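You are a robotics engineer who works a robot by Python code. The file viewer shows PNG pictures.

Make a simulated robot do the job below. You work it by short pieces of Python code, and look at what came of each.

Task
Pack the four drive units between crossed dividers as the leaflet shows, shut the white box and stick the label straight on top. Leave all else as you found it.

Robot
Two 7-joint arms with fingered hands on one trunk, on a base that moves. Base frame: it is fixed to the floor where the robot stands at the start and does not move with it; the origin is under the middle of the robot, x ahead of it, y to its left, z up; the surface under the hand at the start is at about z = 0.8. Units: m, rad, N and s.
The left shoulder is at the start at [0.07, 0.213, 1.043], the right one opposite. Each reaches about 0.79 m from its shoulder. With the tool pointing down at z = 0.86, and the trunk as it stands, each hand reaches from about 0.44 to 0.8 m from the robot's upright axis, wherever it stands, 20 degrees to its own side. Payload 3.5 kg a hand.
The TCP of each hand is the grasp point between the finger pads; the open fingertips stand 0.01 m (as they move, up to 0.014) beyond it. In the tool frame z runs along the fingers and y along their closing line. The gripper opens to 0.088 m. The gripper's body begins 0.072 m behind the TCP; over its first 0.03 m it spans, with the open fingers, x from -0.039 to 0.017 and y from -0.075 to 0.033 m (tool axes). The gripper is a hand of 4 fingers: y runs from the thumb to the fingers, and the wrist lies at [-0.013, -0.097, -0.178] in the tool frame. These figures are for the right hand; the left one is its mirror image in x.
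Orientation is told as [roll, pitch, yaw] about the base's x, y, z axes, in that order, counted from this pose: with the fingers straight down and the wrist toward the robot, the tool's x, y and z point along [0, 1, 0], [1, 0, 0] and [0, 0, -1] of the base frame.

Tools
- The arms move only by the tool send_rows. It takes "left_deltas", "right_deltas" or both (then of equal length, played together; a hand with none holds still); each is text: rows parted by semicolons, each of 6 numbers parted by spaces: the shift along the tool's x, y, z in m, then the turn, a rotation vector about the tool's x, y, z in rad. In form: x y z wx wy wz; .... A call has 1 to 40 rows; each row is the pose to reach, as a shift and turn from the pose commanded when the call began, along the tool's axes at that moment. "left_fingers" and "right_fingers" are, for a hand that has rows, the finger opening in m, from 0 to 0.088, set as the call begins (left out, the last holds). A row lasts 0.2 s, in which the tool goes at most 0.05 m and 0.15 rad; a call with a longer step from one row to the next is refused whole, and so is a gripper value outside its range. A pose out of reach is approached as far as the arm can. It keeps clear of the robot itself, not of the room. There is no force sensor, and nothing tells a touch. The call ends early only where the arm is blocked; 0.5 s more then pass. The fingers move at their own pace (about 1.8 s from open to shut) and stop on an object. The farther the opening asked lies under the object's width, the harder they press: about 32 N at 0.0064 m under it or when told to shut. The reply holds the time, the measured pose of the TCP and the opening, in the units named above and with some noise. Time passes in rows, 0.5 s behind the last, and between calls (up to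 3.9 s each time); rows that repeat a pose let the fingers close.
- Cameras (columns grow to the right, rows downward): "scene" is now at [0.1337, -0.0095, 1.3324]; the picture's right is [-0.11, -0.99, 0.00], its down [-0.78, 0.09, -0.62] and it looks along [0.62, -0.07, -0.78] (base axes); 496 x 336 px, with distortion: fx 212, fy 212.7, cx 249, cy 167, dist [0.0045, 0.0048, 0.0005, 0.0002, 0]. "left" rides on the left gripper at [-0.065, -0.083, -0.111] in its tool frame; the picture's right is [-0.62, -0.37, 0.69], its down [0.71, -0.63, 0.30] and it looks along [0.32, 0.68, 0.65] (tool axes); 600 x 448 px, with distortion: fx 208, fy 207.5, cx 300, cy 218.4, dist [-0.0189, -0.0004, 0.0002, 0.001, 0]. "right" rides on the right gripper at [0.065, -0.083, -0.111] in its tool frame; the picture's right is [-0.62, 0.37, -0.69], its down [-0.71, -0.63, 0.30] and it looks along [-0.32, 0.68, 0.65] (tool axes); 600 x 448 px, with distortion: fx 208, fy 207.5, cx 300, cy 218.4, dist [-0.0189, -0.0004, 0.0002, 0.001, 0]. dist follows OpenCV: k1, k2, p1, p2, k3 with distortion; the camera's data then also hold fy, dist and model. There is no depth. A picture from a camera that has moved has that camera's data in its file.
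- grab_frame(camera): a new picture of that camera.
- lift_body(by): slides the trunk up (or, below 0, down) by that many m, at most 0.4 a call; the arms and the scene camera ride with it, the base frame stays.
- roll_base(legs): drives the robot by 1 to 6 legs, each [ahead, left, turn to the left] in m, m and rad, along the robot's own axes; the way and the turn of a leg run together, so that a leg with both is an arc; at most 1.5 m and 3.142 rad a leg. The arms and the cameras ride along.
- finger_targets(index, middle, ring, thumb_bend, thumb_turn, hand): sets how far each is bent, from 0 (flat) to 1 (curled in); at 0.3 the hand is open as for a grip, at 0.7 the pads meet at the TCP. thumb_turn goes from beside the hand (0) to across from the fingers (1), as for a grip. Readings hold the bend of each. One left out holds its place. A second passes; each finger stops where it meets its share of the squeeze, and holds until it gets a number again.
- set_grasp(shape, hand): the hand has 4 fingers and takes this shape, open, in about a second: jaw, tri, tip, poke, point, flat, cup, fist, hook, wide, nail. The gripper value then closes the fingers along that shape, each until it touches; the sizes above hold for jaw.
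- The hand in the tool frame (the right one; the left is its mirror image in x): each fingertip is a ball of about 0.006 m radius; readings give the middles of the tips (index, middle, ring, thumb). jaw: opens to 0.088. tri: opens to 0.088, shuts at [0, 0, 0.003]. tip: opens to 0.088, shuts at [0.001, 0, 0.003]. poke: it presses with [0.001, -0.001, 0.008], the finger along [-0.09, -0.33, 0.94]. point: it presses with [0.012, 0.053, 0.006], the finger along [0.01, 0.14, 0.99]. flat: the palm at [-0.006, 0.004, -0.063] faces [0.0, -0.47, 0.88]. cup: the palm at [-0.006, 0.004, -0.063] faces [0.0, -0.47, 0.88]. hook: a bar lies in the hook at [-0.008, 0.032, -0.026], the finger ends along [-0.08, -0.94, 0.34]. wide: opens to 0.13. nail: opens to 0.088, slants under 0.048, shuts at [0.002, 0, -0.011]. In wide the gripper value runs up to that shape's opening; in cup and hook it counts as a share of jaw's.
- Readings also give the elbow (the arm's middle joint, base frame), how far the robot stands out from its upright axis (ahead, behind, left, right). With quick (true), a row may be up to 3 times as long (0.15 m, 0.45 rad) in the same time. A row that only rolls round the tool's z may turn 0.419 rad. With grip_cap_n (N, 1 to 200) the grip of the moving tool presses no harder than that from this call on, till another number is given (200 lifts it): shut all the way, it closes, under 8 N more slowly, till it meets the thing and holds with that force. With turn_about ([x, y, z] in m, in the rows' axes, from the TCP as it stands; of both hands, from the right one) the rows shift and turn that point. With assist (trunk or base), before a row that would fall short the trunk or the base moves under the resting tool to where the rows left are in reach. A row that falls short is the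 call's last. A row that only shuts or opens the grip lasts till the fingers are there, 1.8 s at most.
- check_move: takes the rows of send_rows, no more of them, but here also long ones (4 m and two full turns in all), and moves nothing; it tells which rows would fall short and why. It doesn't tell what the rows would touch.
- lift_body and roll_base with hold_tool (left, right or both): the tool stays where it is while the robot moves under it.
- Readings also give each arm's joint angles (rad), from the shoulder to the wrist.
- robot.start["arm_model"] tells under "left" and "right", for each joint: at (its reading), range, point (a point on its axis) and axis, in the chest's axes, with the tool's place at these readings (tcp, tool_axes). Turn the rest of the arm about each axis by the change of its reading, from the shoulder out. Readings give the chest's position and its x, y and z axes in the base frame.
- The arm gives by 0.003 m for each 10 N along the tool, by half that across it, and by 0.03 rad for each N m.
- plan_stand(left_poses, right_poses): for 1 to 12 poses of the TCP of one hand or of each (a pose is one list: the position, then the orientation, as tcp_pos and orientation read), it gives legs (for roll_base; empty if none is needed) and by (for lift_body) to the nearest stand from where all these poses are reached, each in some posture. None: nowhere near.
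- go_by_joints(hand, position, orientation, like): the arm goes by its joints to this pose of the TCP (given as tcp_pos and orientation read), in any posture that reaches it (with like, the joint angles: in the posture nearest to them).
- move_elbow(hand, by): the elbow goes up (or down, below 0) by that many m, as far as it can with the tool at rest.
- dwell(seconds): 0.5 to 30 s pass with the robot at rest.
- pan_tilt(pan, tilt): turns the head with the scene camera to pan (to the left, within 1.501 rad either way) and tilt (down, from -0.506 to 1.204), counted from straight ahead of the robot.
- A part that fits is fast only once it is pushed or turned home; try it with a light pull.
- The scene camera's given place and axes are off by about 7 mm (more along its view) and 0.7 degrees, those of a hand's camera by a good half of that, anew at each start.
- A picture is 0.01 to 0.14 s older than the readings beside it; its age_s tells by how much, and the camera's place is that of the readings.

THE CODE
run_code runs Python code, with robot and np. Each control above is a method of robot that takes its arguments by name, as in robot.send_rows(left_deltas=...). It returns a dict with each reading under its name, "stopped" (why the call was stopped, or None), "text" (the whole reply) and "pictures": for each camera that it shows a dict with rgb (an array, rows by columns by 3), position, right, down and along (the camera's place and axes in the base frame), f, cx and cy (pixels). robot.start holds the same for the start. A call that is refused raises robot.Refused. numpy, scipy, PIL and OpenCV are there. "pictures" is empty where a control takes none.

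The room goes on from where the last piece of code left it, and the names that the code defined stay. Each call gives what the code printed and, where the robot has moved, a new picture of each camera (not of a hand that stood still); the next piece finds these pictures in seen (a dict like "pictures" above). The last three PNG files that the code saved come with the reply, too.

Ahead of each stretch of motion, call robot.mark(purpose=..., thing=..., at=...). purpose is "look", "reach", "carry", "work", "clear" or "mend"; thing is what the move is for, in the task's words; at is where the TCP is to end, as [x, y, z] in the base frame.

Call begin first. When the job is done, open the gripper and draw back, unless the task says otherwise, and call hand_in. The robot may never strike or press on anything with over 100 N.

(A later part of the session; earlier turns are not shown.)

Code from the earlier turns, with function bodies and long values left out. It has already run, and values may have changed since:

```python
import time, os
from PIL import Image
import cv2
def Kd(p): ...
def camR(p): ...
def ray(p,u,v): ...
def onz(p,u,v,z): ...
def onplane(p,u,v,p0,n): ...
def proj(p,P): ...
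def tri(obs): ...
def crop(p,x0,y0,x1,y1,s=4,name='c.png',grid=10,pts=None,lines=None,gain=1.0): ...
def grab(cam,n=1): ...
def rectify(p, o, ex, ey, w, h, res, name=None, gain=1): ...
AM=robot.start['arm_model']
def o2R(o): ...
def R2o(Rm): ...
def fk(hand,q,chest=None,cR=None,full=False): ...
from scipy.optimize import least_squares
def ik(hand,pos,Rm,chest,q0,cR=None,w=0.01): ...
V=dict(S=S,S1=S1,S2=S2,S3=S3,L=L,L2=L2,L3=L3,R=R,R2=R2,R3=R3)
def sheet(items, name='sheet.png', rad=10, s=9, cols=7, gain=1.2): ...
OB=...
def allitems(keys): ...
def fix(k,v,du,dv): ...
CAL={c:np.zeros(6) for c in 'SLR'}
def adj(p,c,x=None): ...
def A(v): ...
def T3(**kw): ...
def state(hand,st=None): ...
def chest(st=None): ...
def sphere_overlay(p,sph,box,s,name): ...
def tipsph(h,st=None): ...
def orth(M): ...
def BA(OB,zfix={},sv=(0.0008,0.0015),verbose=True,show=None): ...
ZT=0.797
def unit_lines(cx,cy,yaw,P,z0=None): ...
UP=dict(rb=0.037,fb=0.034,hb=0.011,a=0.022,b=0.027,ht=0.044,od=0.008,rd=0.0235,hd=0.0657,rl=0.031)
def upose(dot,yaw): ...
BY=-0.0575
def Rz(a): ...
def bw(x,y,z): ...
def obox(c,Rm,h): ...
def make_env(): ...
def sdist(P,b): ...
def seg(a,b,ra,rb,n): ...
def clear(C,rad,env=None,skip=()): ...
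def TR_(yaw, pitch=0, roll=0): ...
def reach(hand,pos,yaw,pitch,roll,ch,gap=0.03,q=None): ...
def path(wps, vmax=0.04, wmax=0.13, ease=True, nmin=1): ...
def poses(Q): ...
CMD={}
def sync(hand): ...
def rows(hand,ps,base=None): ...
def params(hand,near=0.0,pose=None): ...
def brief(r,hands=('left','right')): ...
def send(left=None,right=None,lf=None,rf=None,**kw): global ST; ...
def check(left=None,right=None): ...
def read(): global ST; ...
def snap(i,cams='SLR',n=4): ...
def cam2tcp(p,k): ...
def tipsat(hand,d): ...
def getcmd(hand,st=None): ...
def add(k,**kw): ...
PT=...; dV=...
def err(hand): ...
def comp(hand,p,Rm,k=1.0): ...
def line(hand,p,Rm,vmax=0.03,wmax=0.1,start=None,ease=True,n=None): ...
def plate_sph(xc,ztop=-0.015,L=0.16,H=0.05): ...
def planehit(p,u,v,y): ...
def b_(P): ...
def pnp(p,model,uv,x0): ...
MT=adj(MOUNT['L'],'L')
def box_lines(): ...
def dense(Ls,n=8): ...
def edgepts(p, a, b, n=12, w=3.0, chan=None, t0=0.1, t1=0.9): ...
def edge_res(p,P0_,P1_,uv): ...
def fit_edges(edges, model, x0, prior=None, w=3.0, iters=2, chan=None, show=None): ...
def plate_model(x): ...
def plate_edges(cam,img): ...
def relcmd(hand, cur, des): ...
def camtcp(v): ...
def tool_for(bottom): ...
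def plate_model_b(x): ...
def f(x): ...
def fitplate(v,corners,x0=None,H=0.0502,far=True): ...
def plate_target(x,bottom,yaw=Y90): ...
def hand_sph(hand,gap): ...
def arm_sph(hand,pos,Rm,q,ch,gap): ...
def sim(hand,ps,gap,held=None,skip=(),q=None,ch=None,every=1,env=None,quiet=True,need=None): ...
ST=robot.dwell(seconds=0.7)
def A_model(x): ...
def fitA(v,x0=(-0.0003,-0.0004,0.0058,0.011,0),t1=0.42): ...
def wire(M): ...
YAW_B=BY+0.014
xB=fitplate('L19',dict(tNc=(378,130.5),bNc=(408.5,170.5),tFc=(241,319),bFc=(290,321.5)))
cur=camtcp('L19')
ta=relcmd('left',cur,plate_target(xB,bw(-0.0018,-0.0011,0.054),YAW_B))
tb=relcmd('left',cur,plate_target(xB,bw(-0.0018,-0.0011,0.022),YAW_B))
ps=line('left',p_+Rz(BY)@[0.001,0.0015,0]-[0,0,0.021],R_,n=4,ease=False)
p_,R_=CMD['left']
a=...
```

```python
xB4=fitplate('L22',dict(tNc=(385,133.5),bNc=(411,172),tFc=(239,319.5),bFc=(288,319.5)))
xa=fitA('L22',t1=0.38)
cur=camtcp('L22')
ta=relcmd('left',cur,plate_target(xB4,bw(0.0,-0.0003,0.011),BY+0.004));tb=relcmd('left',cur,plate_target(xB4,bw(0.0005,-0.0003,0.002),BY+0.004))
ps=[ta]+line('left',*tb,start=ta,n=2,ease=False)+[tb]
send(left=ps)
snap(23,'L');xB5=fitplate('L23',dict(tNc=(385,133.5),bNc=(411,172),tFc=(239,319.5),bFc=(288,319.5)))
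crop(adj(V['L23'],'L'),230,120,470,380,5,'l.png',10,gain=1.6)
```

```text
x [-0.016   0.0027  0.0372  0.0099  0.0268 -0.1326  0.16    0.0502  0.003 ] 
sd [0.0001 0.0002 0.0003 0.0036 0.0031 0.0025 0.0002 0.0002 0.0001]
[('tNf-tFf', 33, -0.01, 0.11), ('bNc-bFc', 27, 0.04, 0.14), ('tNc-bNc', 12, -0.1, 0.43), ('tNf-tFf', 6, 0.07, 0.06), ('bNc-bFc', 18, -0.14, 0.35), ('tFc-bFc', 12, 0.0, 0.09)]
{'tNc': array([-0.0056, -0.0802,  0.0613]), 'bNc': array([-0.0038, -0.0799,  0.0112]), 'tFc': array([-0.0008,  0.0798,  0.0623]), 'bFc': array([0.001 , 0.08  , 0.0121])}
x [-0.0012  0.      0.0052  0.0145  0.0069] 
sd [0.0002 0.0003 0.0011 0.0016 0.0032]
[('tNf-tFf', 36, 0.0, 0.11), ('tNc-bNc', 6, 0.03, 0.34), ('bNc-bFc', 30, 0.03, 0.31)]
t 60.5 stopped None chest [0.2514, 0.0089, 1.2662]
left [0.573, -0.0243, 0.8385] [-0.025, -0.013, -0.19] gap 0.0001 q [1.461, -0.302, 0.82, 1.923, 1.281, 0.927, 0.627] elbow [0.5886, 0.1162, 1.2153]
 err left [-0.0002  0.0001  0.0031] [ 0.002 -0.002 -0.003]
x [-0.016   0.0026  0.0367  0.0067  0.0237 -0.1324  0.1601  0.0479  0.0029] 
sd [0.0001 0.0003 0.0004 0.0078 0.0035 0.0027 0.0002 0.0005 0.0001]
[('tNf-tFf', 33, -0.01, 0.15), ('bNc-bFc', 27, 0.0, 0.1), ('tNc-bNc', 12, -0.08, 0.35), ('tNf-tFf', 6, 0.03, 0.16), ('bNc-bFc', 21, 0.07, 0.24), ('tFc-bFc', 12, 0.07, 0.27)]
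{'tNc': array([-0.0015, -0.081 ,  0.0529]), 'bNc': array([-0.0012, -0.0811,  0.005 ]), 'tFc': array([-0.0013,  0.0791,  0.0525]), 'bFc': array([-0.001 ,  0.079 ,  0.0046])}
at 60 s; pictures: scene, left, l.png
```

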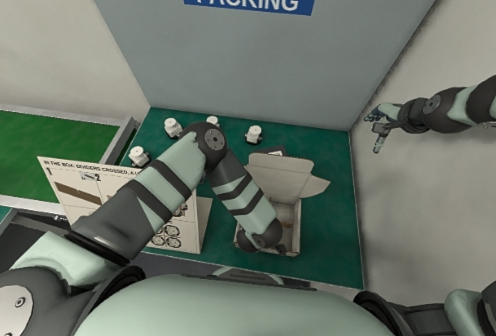

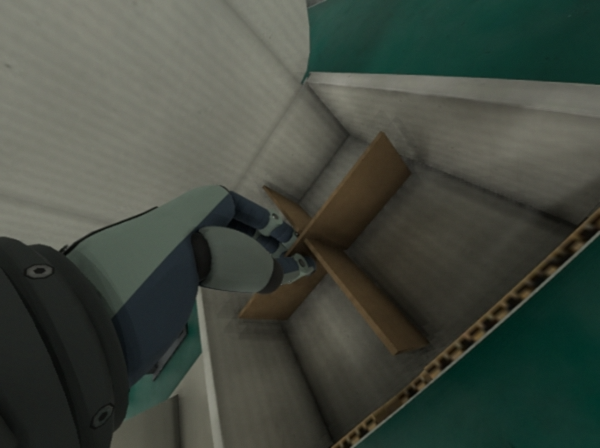

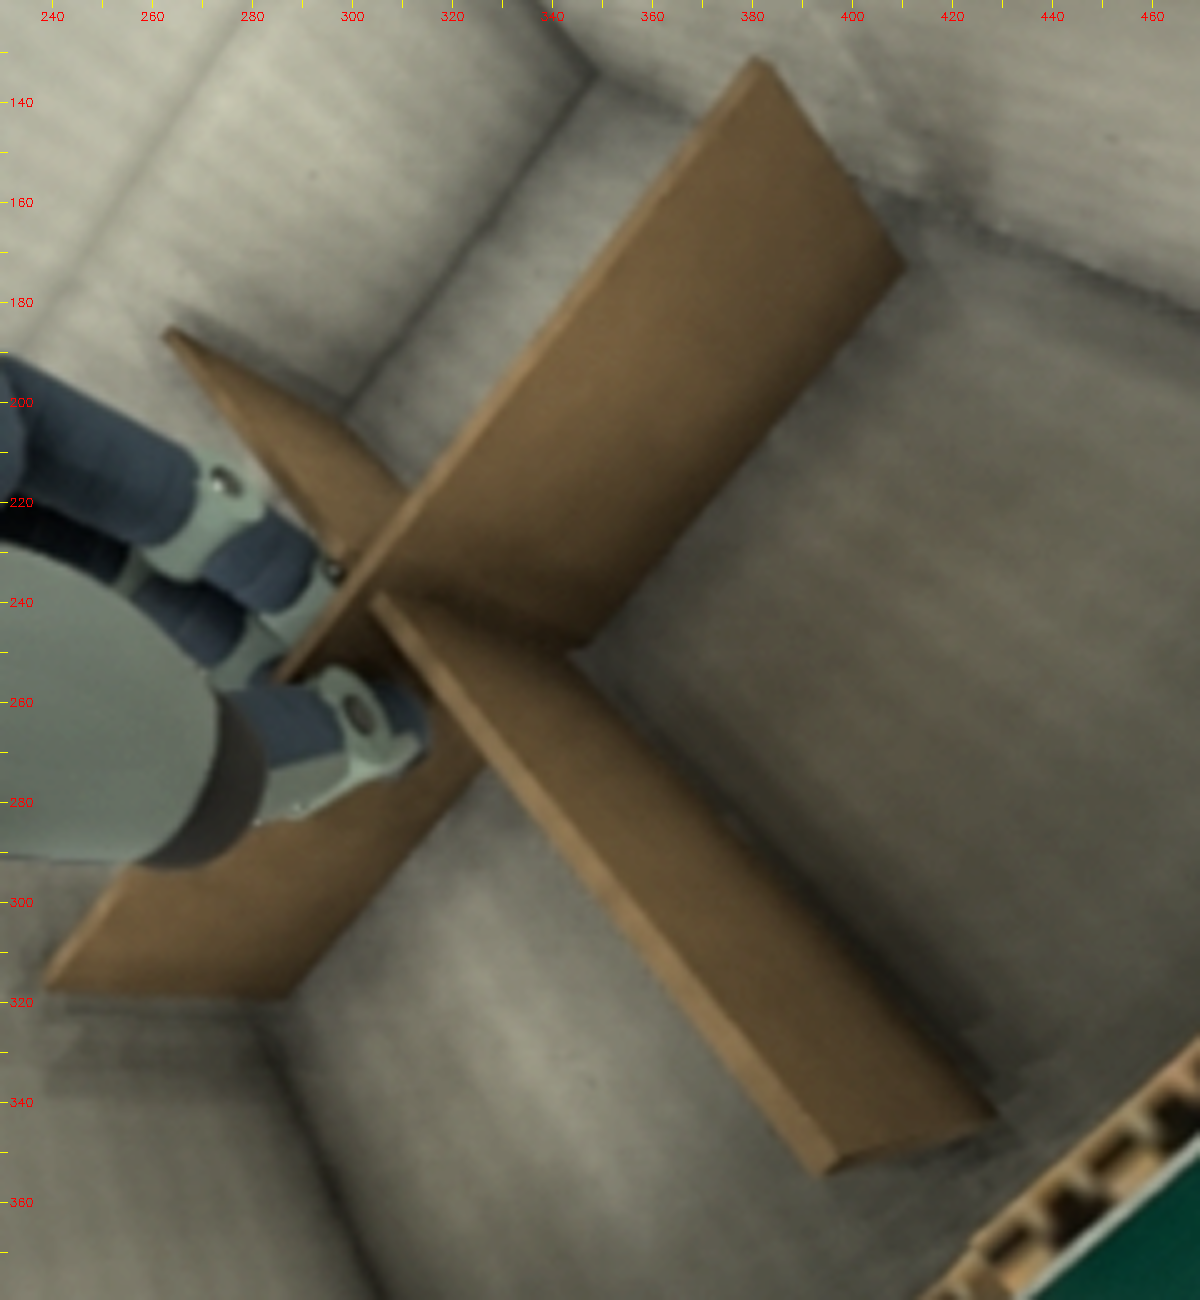

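```python
crop(V['L16'],255,85,340,175,8,'a.png',5)
crop(V['L16'],205,322,295,408,8,'b.png',5)
crop(V['L17'],218,62,308,160,8,'c.png',5)
ims=[np.array(Image.open(n)) for n in('a.png','b.png')]
h=max(i.shape[0] for i in ims);Image.fromarray(np.hstack([np.pad(i,((0,h-i.shape[0]),(0,0),(0,0))) for i in ims])).save('a.png')
crop(V['L17'],145,335,250,440,7,'d.png',5)
ims=[np.array(Image.open(n)) for n in('c.png','d.png')]
h=max(i.shape[0] for i in ims);Image.fromarray(np.hstack([np.pad(i,((0,h-i.shape[0]),(0,0),(0,0))) for i in ims])).save('c.png')
os.remove('b.png');os.remove('d.png')
```

```text
at 60 s; pictures: a.png, c.png
```

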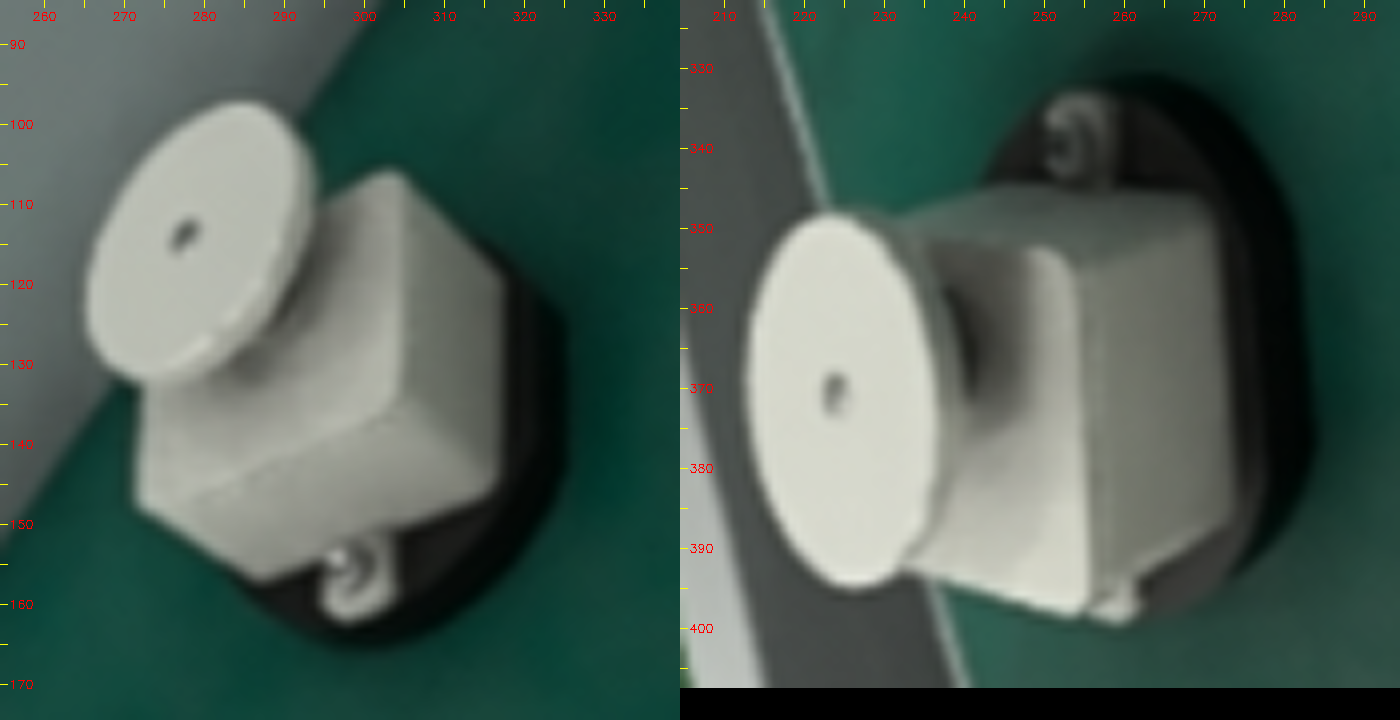

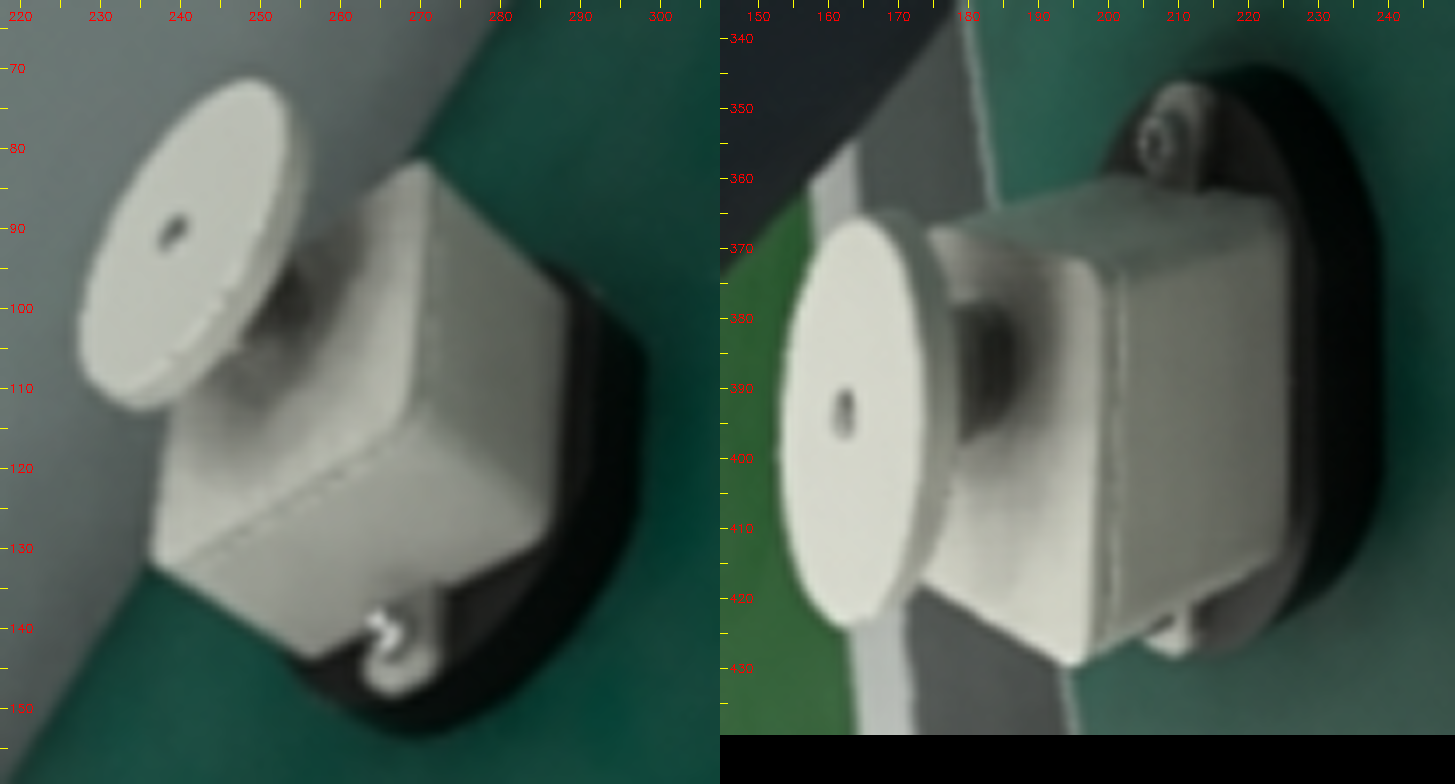

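```python
def AV(v): return adj(V[v],v[0],CAL[v[0]]+dV.get(v,0))
print(tri([(AV('L16'),277.5,113.8),(AV('L17'),239,90.3)]),tri([(AV('L16'),223.7,370.7),(AV('L17'),162.5,393.5),(AV('S4'),136,152)]))
UO=[ # unit, view, point, uv
 (1,'L16','dot',(277.5,113.8)),(1,'L17','dot',(239,90.3)),(1,'L3','dot',(291.2,232.5)),(1,'L4','dot',(290,251)),(1,'S2','dot',(260.8,162)),
 (2,'L3','dot',OB['u2dot']['L3']),(2,'L4','dot',OB['u2dot']['L4']),(2,'S3','dot',OB['u2dot']['S3']),(2,'S','dot',OB['u2dot']['S']),
 (3,'L3','dot',OB['u3dot']['L3']),(3,'R3','dot',OB['u3dot']['R3']),(3,'R4','dot',OB['u3dot']['R4']),(3,'L4','dot',OB['u3dot']['L4']),
 (4,'L16','dot',(223.7,370.7)),(4,'L17','dot',(162.5,393.5)),(4,'S4','dot',(136,151.5)),(4,'S3','dot',(147.7,142))]
for i in(1,2): print(i,proj(AV('L16'),PT['u%ddot'%i]))
```

```text
(array([0.9701, 0.2185, 0.8615]), [0.0, 0.0]) (array([0.7834, 0.4756, 0.8625]), [0.0015, 0.0004, 0.0017])
1 [[218.7599 226.5228]]
2 [[276.3168 113.3966]]
at 60 s; pictures: none, as the robot has not moved
```

```python
UO=[(2 if (u==1 and v in('L16','L17')) else u,v,k,uv) for u,v,k,uv in UO]
# corner names: sign x, sign y, top/bottom
UO+=[(2,'L16','+-t',(304,105)),(2,'L16','--t',(304,135.5)),(2,'L16','-+t',(271,147.5)),(2,'L16','+-b',(317.7,119.5)),(2,'L16','--b',(317,146)),(2,'L16','-+b',(286.5,157.7)),
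 (2,'L17','+-t',(270.5,81)),(2,'L17','--t',(268.5,114)),(2,'L17','-+t',(236,131.5)),(2,'L17','+-b',(289,98.5)),(2,'L17','--b',(286.5,128.5)),(2,'L17','-+b',(256,144.3)),
 (4,'L16','+-t',(254,352.5)),(4,'L16','--t',(255.5,399.5)),(4,'L16','+-b',(271.3,346)),(4,'L16','--b',(274,386)),
 (4,'L17','+-t',(200,372)),(4,'L17','--t',(196,430.5)),(4,'L17','+-b',(225.5,363)),(4,'L17','--b',(225.5,414)),(4,'L17','++t',(174,367)),
 (3,'R4','--t',(97,74)),(3,'R4','+-t',(112.5,98)),(3,'R4','+-b',(111.5,109)),(3,'R4','++t',(145.7,94.5)),(3,'R4','--b',(96.5,88)),(3,'R4','++b',(143,106.5)),
 (3,'L3','--b',(389.7,154)),(3,'L3','+-b',(405.7,141)),(3,'L3','-+t',(373.7,135.5)),
 (1,'L3','--t',(304,224)),(1,'L3','-+t',(302.5,246)),(1,'L3','--b',(311.5,227.5)),(1,'L3','-+b',(309,246.5)),(1,'L3','++t',(291,243.5))]
def upt(pose,sh,k):
    a,b,hb,ht,od,hd=sh
    loc=np.array([od,0,hd]) if k=='dot' else np.array([a if k[0]=='+' else -a,b if k[1]=='+' else -b,ht if k[2]=='t' else hb])
    return np.array([pose[0],pose[1],ZT])+Rz(pose[2])@loc
def f(x): return np.concatenate([(proj(AV(v),upt(x[6+3*(u-1):9+3*(u-1)],x[:6],k))[0]-uv)/(0.4 if k=='dot' else 1) for u,v,k,uv in UO])
x0=np.r_[0.022,0.026,0.014,0.047,0.008,0.0657,0.935,0.39,-0.2,0.965,0.225,-0.75,0.937,0.04,-1.7,0.78,0.48,-0.6]
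s=least_squares(f,x0,loss='soft_l1');print(s.x[:6]);U={i+1:s.x[6+3*i:9+3*i] for i in range(4)};print(U);print(f(s.x).reshape(-1,2).round(1).tolist())
sh=s.x[:6];UP.update(a=sh[0],b=sh[1],hb=sh[2],ht=sh[3],od=sh[4],hd=sh[5],rb=0.036,fb=0.0315)
crop(AV('L16'),190,85,340,410,4,'a.png',10,lines=unit_lines(*U[2],UP,0.7995)[:1]+unit_lines(*U[2],UP)[1:]+unit_lines(*U[4],UP,0.7995)[:1]+unit_lines(*U[4],UP)[1:])
crop(AV('L3'),275,105,420,260,7,'b.png',5,lines=unit_lines(*U[3],UP)+unit_lines(*U[2],UP)+unit_lines(*U[1],UP))
```

```text
[0.0219 0.0278 0.0146 0.0449 0.0084 0.0655]
{1: array([0.936 , 0.3859, 0.806 ]), 2: array([ 0.9624,  0.2245, -0.7637]), 3: array([ 0.9384,  0.0409, -1.7797]), 4: array([ 0.7772,  0.4811, -0.5497])}
[[-0.1, 0.1], [-0.9, -0.4], [-0.4, -0.2], [-0.2, 0.5], [0.1, 0.5], [1.7, 0.7], [1.5, 0.1], [0.1, 0.4], [0.6, 0.9], [-0.4, -0.0], [-0.4, 0.1], [-0.1, 0.4], [-0.2, 0.2], [0.2, 1.6], [-0.3, -1.9], [-0.5, -0.5], [0.1, 0.2], [0.7, 0.4], [-0.4, -0.2], [0.8, 1.2], [-0.2, -1.1], [-0.1, 0.4], [-0.4, -0.0], [-0.0, -0.5], [-1.7, -0.5], [0.1, 0.9], [-0.4, -0.6], [-0.5, 0.2], [-0.6, -0.1], [-1.0, 1.4], [0.0, -0.6], [0.2, 0.6], [0.8, 1.2], [-1.5, 0.5], [0.5, -1.2], [0.9, 0.2], [0.9, -0.5], [0.1, -0.2], [-0.2, 0.4], [0.8, -0.2], [0.3, 0.3], [0.7, 1.6], [-0.4, -0.7], [0.5, 0.1], [-0.1, 0.4], [-0.0, 0.6], [0.2, 0.2], [1.0, 0.7], [-0.6, -2.4], [0.4, 0.1], [0.0, -0.6], [0.3, -0.0]]
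at 60 s; pictures: a.png, b.png
```

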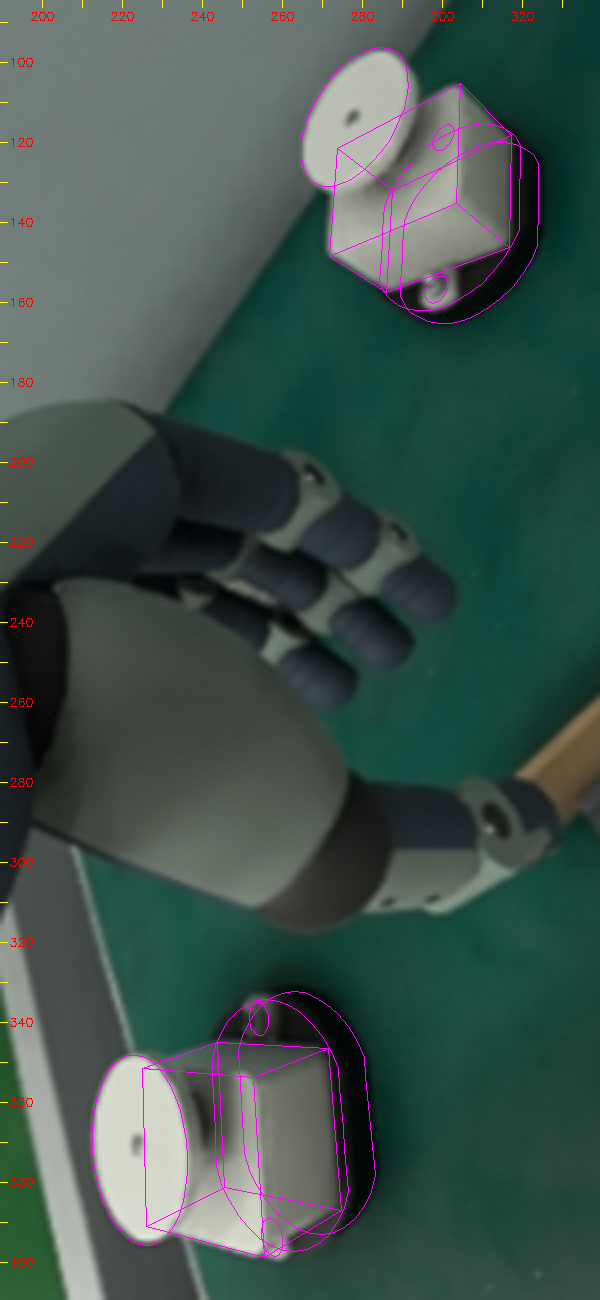

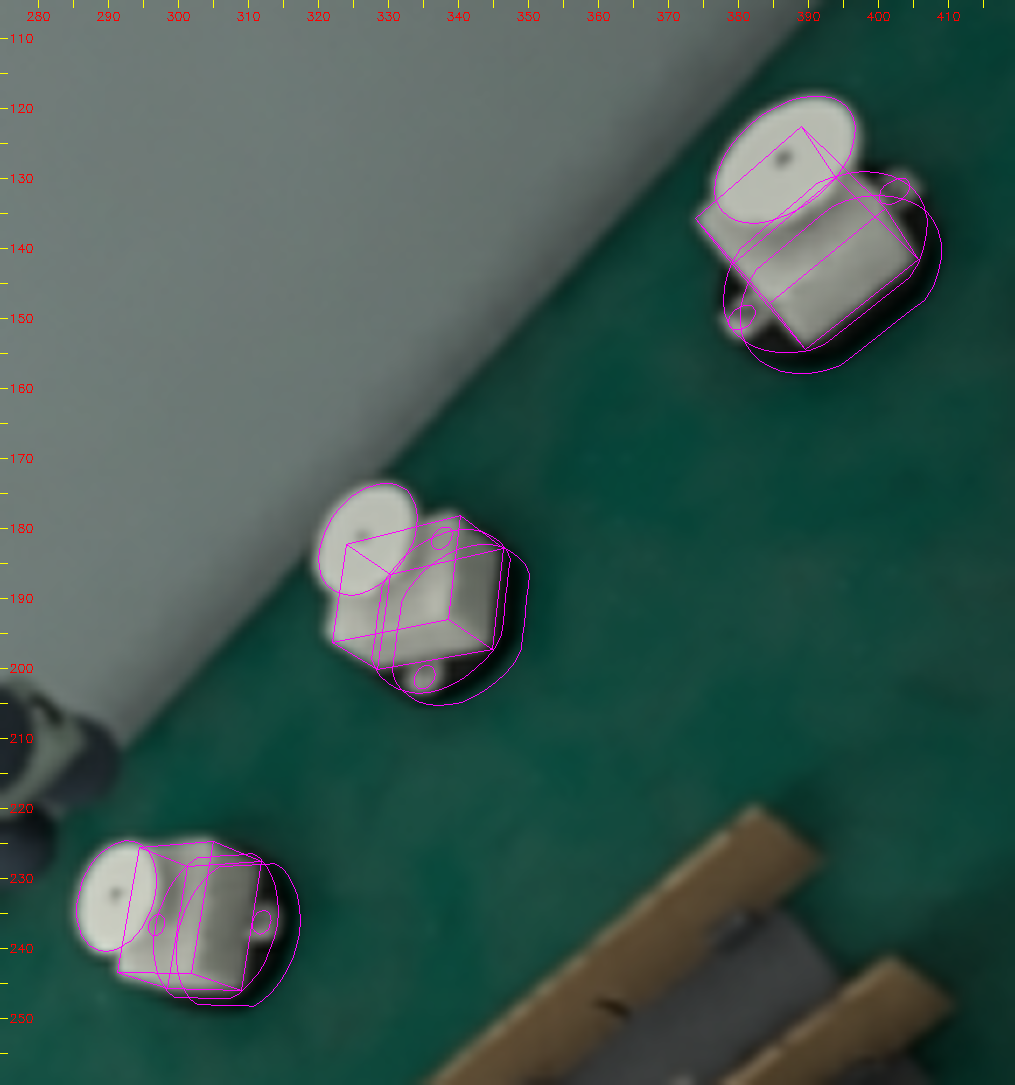

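```python
def onx(u,v,x): return onplane(MT,u,v,[x,0,0],[1,0,0])
for nm,d in dict(open=dict(tip=(285.3,213.2),DIP=(281.5,205.5),PIP=(265.5,200.5),tIP=(323.5,310),tMCP=(277,302)),g034=dict(tip=(296,232.5),DIP=(289,218),PIP=(267.5,203),tIP=(313,290),tMCP=(277,299)),shut=dict(DIP=(298.5,238),PIP=(276,222),tIP=(303,266),tMCP=(275,279))).items():
    print(nm,{k:onx(*uv,{'tip':-0.005,'tIP':-0.0075,'tMCP':-0.001}.get(k,-0.0105)).round(4).tolist() for k,uv in d.items()})
print('MCP',onx(226,198,-0.012))
crop(V['L3'],180,170,370,355,6,'a.png',10,gain=1.4);crop(V['L16'],180,170,370,355,6,'b.png',10,gain=1.8)
```

```text
open {'tip': [-0.005, 0.0498, 0.0024], 'DIP': [-0.0105, 0.049, -0.0069], 'PIP': [-0.0105, 0.0446, -0.0254], 'tIP': [-0.0075, -0.0446, -0.0141], 'tMCP': [-0.001, -0.0369, -0.0381]}
g034 {'tip': [-0.005, 0.0247, 0.0032], 'DIP': [-0.0105, 0.0328, -0.0056], 'PIP': [-0.0105, 0.0419, -0.0243], 'tIP': [-0.0075, -0.0325, -0.0149], 'tMCP': [-0.001, -0.0352, -0.0374]}
shut {'DIP': [-0.0105, 0.0093, -0.0071], 'PIP': [-0.0105, 0.0191, -0.0245], 'tIP': [-0.0075, -0.015, -0.0133], 'tMCP': [-0.001, -0.0229, -0.034]}
MCP [-0.012   0.0212 -0.0628]
at 60 s; pictures: a.png, b.png
```

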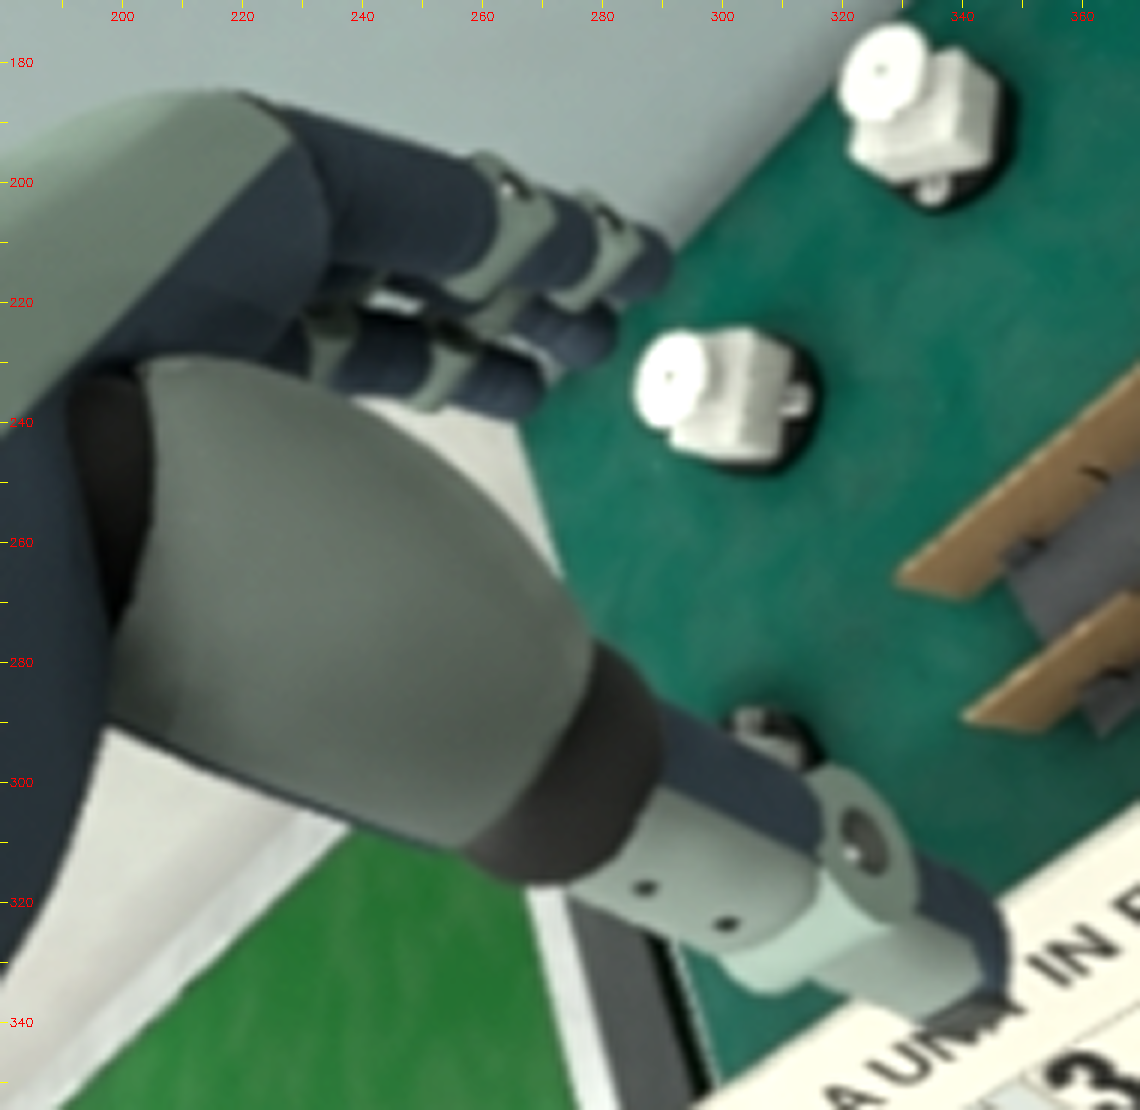

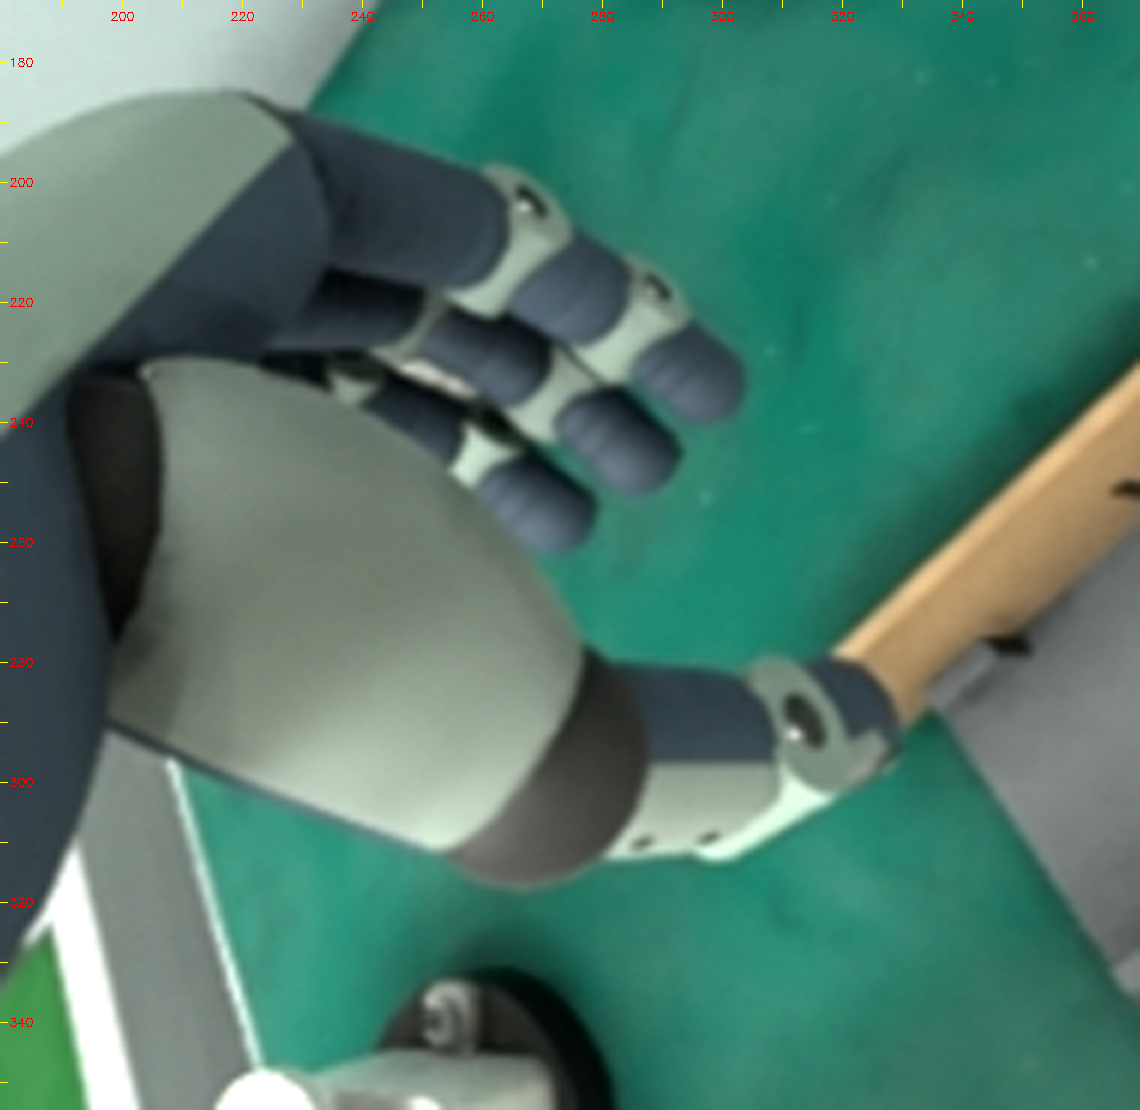

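```python
RING=[True]
def hand_sph(hand,gap):
    gs=[0,0.034,0.088];I=lambda v:float(np.interp(gap,gs,v));g=gap/2+0.006;sp=[]
    for x,dz in ((0.005,0),(-0.009,0),(-0.023,-0.003)):
        if x<-0.02 and not RING[0]: continue
        tip=[x,g,0.003+dz];dip=[x,I([.0093,.0328,.049]),-0.0065+dz];pip=[x,I([.019,.042,.0455]),-0.025+dz];mcp=[x*1.1,0.021,-0.063]
        sp+=seg(tip,dip,0.006,0.0068,2)+seg(dip,pip,0.0068,0.0075,3)[1:]+seg(pip,mcp,0.0075,0.011,4)[1:]
    if not RING[0]: sp+=[(np.array([-0.026,0.021,-0.063]),0.011)]*7
    ip=[0,I([-.015,-.0325,-.0446]),-0.0145];mp=[0,I([-.023,-.035,-.037]),-0.037]
    sp+=seg([0,-g,0.002],ip,0.0065,0.0075,3)+seg(ip,mp,0.0075,0.009,3)[1:]+seg(mp,[0,-0.025,-0.072],0.010,0.015,4)[1:]
    for x in(0.0,-0.022): sp+=seg([x,0.014,-0.072],[x*0.6-0.005,-0.04,-0.10],0.017,0.024,4)
    sp+=seg([-0.0125,-0.052,-0.118],[-0.0125,-0.0972,-0.1777],0.033,0.037,4)
    sp+=seg([0.01,-0.075,-0.125],[0.066,-0.087,-0.116],0.008,0.008,4)+[(np.array([0.067,-0.087,-0.116]),0.015),(np.array([0.062,-0.100,-0.124]),0.015)]
    C=np.array([s_[0] for s_ in sp]);rad=np.array([s_[1] for s_ in sp])
    if hand=='left': C=C*[-1,1,1]
    return C,rad
ENV=make_env();ENV['disp']=obox([0.80,-0.045,0.838],Rz(0.335),[0.055,0.06,0.038])
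ENV['divA']=obox(bw(0,0,0.030),Rz(BY+0.011),[0.08,0.0015,0.025]);ENV['divB']=obox(bw(0,0,0.030),Rz(BY),[0.0015,0.08,0.025])
ENV['back']=obox([1.053+0.02,0.11,1.06],Rz(-0.057),[0.02,0.46,0.265])
print('back board at y=.22:',onz(AV('L16'),290,108,0.7995),onz(AV('L16'),350,15,0.7995))
def disc(u): return np.array([U[u][0],U[u][1],0])+Rz(U[u][2])@[UP['od'],0,0]+[0,0,0.8605]
THETA=-np.pi/2+BY
CELL={'RL':(0.039,0.043),'RR':(0.039,-0.041),'FL':(-0.039,0.043),'FR':(-0.039,-0.041)}
def celldisc(c_): return bw(CELL[c_][0],CELL[c_][1]-UP['od'],0)*[1,1,0]+[0,0,0.8635]
rgL=np.array(AM['left']['range'])
def ikm(hand,pos,Rm,ch,q0):
    # IK that also keeps away from joint ends
    rg=np.array(AM[hand]['range']);q,e1,e2=ik(hand,pos,Rm,ch,q0,w=0.004)
    return q,e1+e2/5
RING[0]=False
def evalpose(pos,Rm,ch,q0,gap=0.052):
    q,e=ikm('left',pos,Rm,ch,q0);C,rad=arm_sph('left',pos,Rm,q,ch,gap)
    return q,e,{k:float((sdist(C,b)-rad).min()) for k,b in ENV.items()}
ch=np.array([0.251,0.009,1.266])
for c_ in CELL:
    for yd in(-20,-35,-50,-65,-80):
        for roll in(0,0.2):
            q,e,cl=evalpose(celldisc(c_),TR_(np.radians(yd)+BY,0,roll),ch,[1.7,-0.3,0.5,1.9,0.3,0.5,-0.3])
            print(c_,yd,roll,q.round(2),'%.4f'%e,{k:round(v,3) for k,v in sorted(cl.items(),key=lambda kv:kv[1])[:4] if k[:3]!='div' and k!='wings'})
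```

```text
back board at y=.22: [1.045  0.1962 0.7995] [1.0488 0.0385 0.7995]
RL -20 0 [ 1.79 -0.27  0.61  2.02  0.63  0.82  0.14] 0.0000 {'lid': -0.004, 'bback': 0.001}
RL -20 0.2 [ 1.73 -0.4   0.7   1.94  1.03  0.73  0.33] 0.0000 {'lid': -0.003, 'bback': 0.001}
RL -35 0 [ 1.84 -0.21  0.46  2.04  0.16  0.79 -0.38] 0.0000 {'lid': -0.001, 'bback': 0.003}
RL -35 0.2 [ 1.82 -0.38  0.57  2.02  0.63  0.82 -0.06] 0.0000 {'lid': 0.002, 'bback': 0.004}
RL -50 0 [ 1.84 -0.14  0.36  2.01 -0.16  0.64 -0.83] 0.0000 {'lid': 0.002, 'bback': 0.008}
RL -50 0.2 [ 1.88 -0.33  0.41  2.05  0.12  0.82 -0.6 ] 0.0000 {'lid': 0.009, 'bback': 0.01}
RL -65 0 [ 1.83 -0.08  0.32  1.95 -0.29  0.42 -1.16] 0.0000 {'lid': 0.003, 'bleft': 0.015}
RL -65 0.2 [ 1.87 -0.25  0.29  2.03 -0.25  0.69 -1.1 ] 0.0000 {'lid': 0.015, 'bleft': 0.016}
RL -80 0 [ 1.82 -0.07  0.3   1.87 -0.36  0.19 -1.38] 0.0000 {'lid': 0.006, 'bleft': 0.013}
RL -80 0.2 [ 1.84 -0.15  0.26  1.98 -0.39  0.47 -1.46] 0.0000 {'bleft': 0.013, 'lid': 0.019}
RR -20 0 [ 1.69 -0.4   0.79  1.79  0.85  0.68  0.18] 0.0000 {'lid': -0.004, 'bback': 0.001}
RR -20 0.2 [ 1.47 -0.4   0.99  1.62  1.29  0.75  0.09] 0.0000 {'lid': -0.003, 'bback': 0.001}
RR -35 0 [ 1.79 -0.38  0.65  1.84  0.45  0.67 -0.17] 0.0000 {'lid': -0.001, 'bback': 0.003, 'bright': 0.007}
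RR -35 0.2 [ 1.65 -0.4   0.83  1.77  0.9   0.73 -0.15] 0.0000 {'lid': 0.002, 'bback': 0.004, 'bright': 0.005}
RR -50 0 [ 1.83 -0.35  0.53  1.84  0.1   0.58 -0.55] 0.0000 {'bright': 0.001, 'lid': 0.002, 'bback': 0.008}
RR -50 0.2 [ 1.78 -0.4   0.67  1.84  0.48  0.7  -0.47] 0.0000 {'bright': -0.0, 'lid': 0.009, 'bback': 0.01}
RR -65 0 [ 1.83 -0.31  0.45  1.8  -0.13  0.41 -0.89] 0.0000 {'bright': -0.004, 'lid': 0.003}
RR -65 0.2 [ 1.85 -0.4   0.51  1.86  0.08  0.62 -0.83] 0.0000 {'bright': -0.004, 'lid': 0.015}
RR -80 0 [ 1.81 -0.29  0.4   1.72 -0.26  0.2  -1.14] 0.0000 {'bright': -0.005, 'lid': -0.004}
RR -80 0.2 [ 1.86 -0.39  0.38  1.82 -0.22  0.46 -1.15] 0.0000 {'bright': -0.006, 'lid': 0.019}
FL -20 0 [ 1.62 -0.4   0.72  2.17  1.2   0.96  0.68] 0.0000 {'bfront': 0.007, 'bleft': 0.035}
FL -20 0.2 [ 1.52 -0.4   0.83  2.07  1.47  0.83  0.63] 0.0140 {'bfront': 0.006, 'bleft': 0.037}
FL -35 0 [ 1.75 -0.29  0.58  2.22  0.52  1.04 -0.08] 0.0000 {'bfront': 0.011, 'bleft': 0.027}
FL -35 0.2 [ 1.56 -0.4   0.76  2.15  1.33  0.98  0.41] 0.0000 {'bfront': 0.009, 'bleft': 0.029}
FL -50 0 [ 1.8  -0.23  0.37  2.22 -0.16  0.92 -0.81] 0.0000 {'bfront': 0.017, 'bleft': 0.02}
FL -50 0.2 [ 1.77 -0.4   0.57  2.22  0.58  1.06 -0.23] 0.0000 {'bfront': 0.015, 'bleft': 0.022}
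FL -65 0 [ 1.77 -0.09  0.35  2.18 -0.31  0.69 -1.25] 0.0000 {'bleft': 0.015, 'bfront': 0.025}
FL -65 0.2 [ 1.84 -0.38  0.3   2.23 -0.25  0.97 -1.05] 0.0000 {'bleft': 0.016, 'bfront': 0.022}
FL -80 0 [ 1.79 -0.04  0.34  2.12 -0.34  0.44 -1.49] 0.0000 {'bleft': 0.013, 'leaflet': 0.015}
FL -80 0.2 [ 1.77 -0.15  0.3   2.19 -0.41  0.74 -1.59] 0.0000 {'bleft': 0.013, 'bfront': 0.031}
FR -20 0 [ 1.43 -0.4   0.98  1.9   1.37  0.89  0.45] 0.0000 {'bfront': 0.007, 'bright': 0.015}
FR -20 0.2 [ 1.37 -0.4   1.04  1.8   1.47  0.84  0.29] 0.0283 {'bfront': 0.006, 'bright': 0.013}
FR -35 0 [ 1.65 -0.4   0.82  2.    0.85  0.88  0.06] 0.0000 {'bright': 0.007, 'bfront': 0.011}
FR -35 0.2 [ 1.36 -0.4   1.02  1.86  1.46  0.95  0.13] 0.0000 {'bright': 0.005, 'bfront': 0.009}
FR -50 0 [ 1.78 -0.4   0.64  2.04  0.32  0.81 -0.4 ] 0.0000 {'bright': 0.001, 'bfront': 0.017}
FR -50 0.2 [ 1.6  -0.4   0.85  1.99  0.92  0.92 -0.25] 0.0000 {'bright': -0.0, 'bfront': 0.015}
FR -65 0 [ 1.82 -0.37  0.52  2.02 -0.05  0.66 -0.83] 0.0000 {'bright': -0.004, 'bfront': 0.025}
FR -65 0.2 [ 1.76 -0.4   0.67  2.04  0.35  0.86 -0.72] 0.0000 {'bright': -0.004, 'bfront': 0.022}
FR -80 0 [ 1.81 -0.32  0.47  1.96 -0.2   0.45 -1.16] 0.0000 {'bright': -0.005, 'bfront': 0.033}
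FR -80 0.2 [ 1.82 -0.4   0.51  2.03 -0.08  0.71 -1.15] 0.0000 {'bright': -0.006, 'bfront': 0.031}
at 60 s; pictures: none, as the robot has not moved
```

```python
for v,uvs in(('L12',[(550,10),(540,100)]),('L7',[(598,100),(566,180)]),('L5',[(0,63),(30,76),(56,92)])):
    for uv in uvs: print(v,uv,[onplane(AV(v),*uv,[0,y,0],[0,1,0]).round(3).tolist() for y in(-0.06,0.009,0.06)])
crop(V['L5'],0,0,200,260,3,'a.png',20,gain=1.2)
def best(u,ch,opts):
    out=[]
    for yd,roll,pitch in opts:
        psi=U[u][2]-THETA+np.radians(yd)+BY
        q,e,cl=evalpose(disc(u),TR_(psi,pitch,roll),ch,[1.6,0.2,0,0.9,0,0,psi*0.8],0.07)
        cl={k:v for k,v in cl.items() if k in('leaflet','lid','wings','back','disp')}
        k=min(cl,key=cl.get);out.append((yd,roll,pitch,round(float(np.degrees(psi))),round(float(e),4),round(float(q[3]),2),k,round(cl[k],3)))
    return out
for ch in([0.251,0.009,1.22],[0.251,0.009,1.17],[0.28,0.009,1.266],[0.28,0.009,1.21]):
    print(ch)
    for u,opts in((1,[(-80,-0.25,-0.08),(-65,-0.3,-0.08)]),(2,[(-50,0.1,-0.1),(-70,0.25,-0.1)]),(3,[(-35,0.25,-0.1),(-45,0.3,-0.1)]),(4,[(-30,0.2,0.08),(-80,-0.25,0.08),(-50,0,0.1)])):
        print(' ',u,best(u,np.array(ch),opts))
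```

```text
L12 (550, 10) [[0.248, -0.06, 0.706], [0.42, 0.009, 0.854], [0.547, 0.06, 0.964]]
L12 (540, 100) [[0.239, -0.06, 0.558], [0.416, 0.009, 0.796], [0.547, 0.06, 0.972]]
L7 (598, 100) [[0.245, -0.06, 0.66], [0.419, 0.009, 0.9], [0.547, 0.06, 1.078]]
L7 (566, 180) [[0.248, -0.06, 0.43], [0.42, 0.009, 0.817], [0.547, 0.06, 1.103]]
L5 (0, 63) [[-0.37, -0.06, 1.445], [-0.167, 0.009, 1.371], [-0.017, 0.06, 1.317]]
L5 (30, 76) [[-0.387, -0.06, 1.379], [-0.181, 0.009, 1.316], [-0.028, 0.06, 1.27]]
L5 (56, 92) [[-0.353, -0.06, 1.299], [-0.152, 0.009, 1.25], [-0.004, 0.06, 1.214]]
[0.251, 0.009, 1.22]
  1 [(-80, -0.25, -0.08, 56, 0.0, 0.79, 'leaflet', 0.055), (-65, -0.3, -0.08, 71, 0.0, 0.65, 'leaflet', 0.042)]
  2 [(-50, 0.1, -0.1, -4, 0.0, 0.75, 'back', 0.041), (-70, 0.25, -0.1, -24, 0.0, 0.76, 'back', 0.041)]
  3 [(-35, 0.25, -0.1, -47, 0.0, 0.76, 'wings', 0.052), (-45, 0.3, -0.1, -57, 0.0, 0.71, 'wings', 0.053)]
  4 [(-30, 0.2, 0.08, 29, 0.0, 1.43, 'leaflet', 0.029), (-80, -0.25, 0.08, -21, 0.0, 0.72, 'leaflet', -0.004), (-50, 0, 0.1, 9, 0.0, 1.34, 'leaflet', 0.004)]
[0.251, 0.009, 1.17]
  1 [(-80, -0.25, -0.08, 56, 0.0, 0.95, 'leaflet', 0.055), (-65, -0.3, -0.08, 71, 0.0, 0.85, 'leaflet', 0.046)]
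  2 [(-50, 0.1, -0.1, -4, 0.0, 0.91, 'back', 0.041), (-70, 0.25, -0.1, -24, 0.0, 0.92, 'back', 0.041)]
  3 [(-35, 0.25, -0.1, -47, 0.0, 0.93, 'wings', 0.052), (-45, 0.3, -0.1, -57, 0.0, 0.89, 'leaflet', 0.054)]
  4 [(-30, 0.2, 0.08, 29, 0.0, 1.52, 'leaflet', 0.025), (-80, -0.25, 0.08, -21, 0.0, 0.88, 'leaflet', -0.004), (-50, 0, 0.1, 9, 0.0, 1.43, 'leaflet', -0.0)]
[0.28, 0.009, 1.266]
  1 [(-80, -0.25, -0.08, 56, 0.0, 0.87, 'leaflet', 0.083), (-65, -0.3, -0.08, 71, 0.0, 0.75, 'leaflet', 0.075)]
  2 [(-50, 0.1, -0.1, -4, 0.0, 0.85, 'back', 0.041), (-70, 0.25, -0.1, -24, 0.0, 0.86, 'back', 0.041)]
  3 [(-35, 0.25, -0.1, -47, 0.0, 0.85, 'disp', 0.059), (-45, 0.3, -0.1, -57, 0.0, 0.81, 'disp', 0.061)]
  4 [(-30, 0.2, 0.08, 29, 0.0, 1.46, 'leaflet', 0.038), (-80, -0.25, 0.08, -21, 0.0, 0.73, 'leaflet', 0.005), (-50, 0, 0.1, 9, 0.0, 1.36, 'leaflet', 0.013)]
[0.28, 0.009, 1.21]
  1 [(-80, -0.25, -0.08, 56, 0.0, 1.07, 'leaflet', 0.085), (-65, -0.3, -0.08, 71, 0.0, 0.99, 'leaflet', 0.081)]
  2 [(-50, 0.1, -0.1, -4, 0.0, 1.05, 'back', 0.041), (-70, 0.25, -0.1, -24, 0.0, 1.06, 'back', 0.041)]
  3 [(-35, 0.25, -0.1, -47, 0.0, 1.05, 'disp', 0.059), (-45, 0.3, -0.1, -57, 0.0, 1.03, 'disp', 0.061)]
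  4 [(-30, 0.2, 0.08, 29, 0.0, 1.59, 'leaflet', 0.035), (-80, -0.25, 0.08, -21, 0.0, 0.95, 'leaflet', 0.004), (-50, 0, 0.1, 9, 0.0, 1.49, 'leaflet', 0.009)]
at 60 s; pictures: a.png
```

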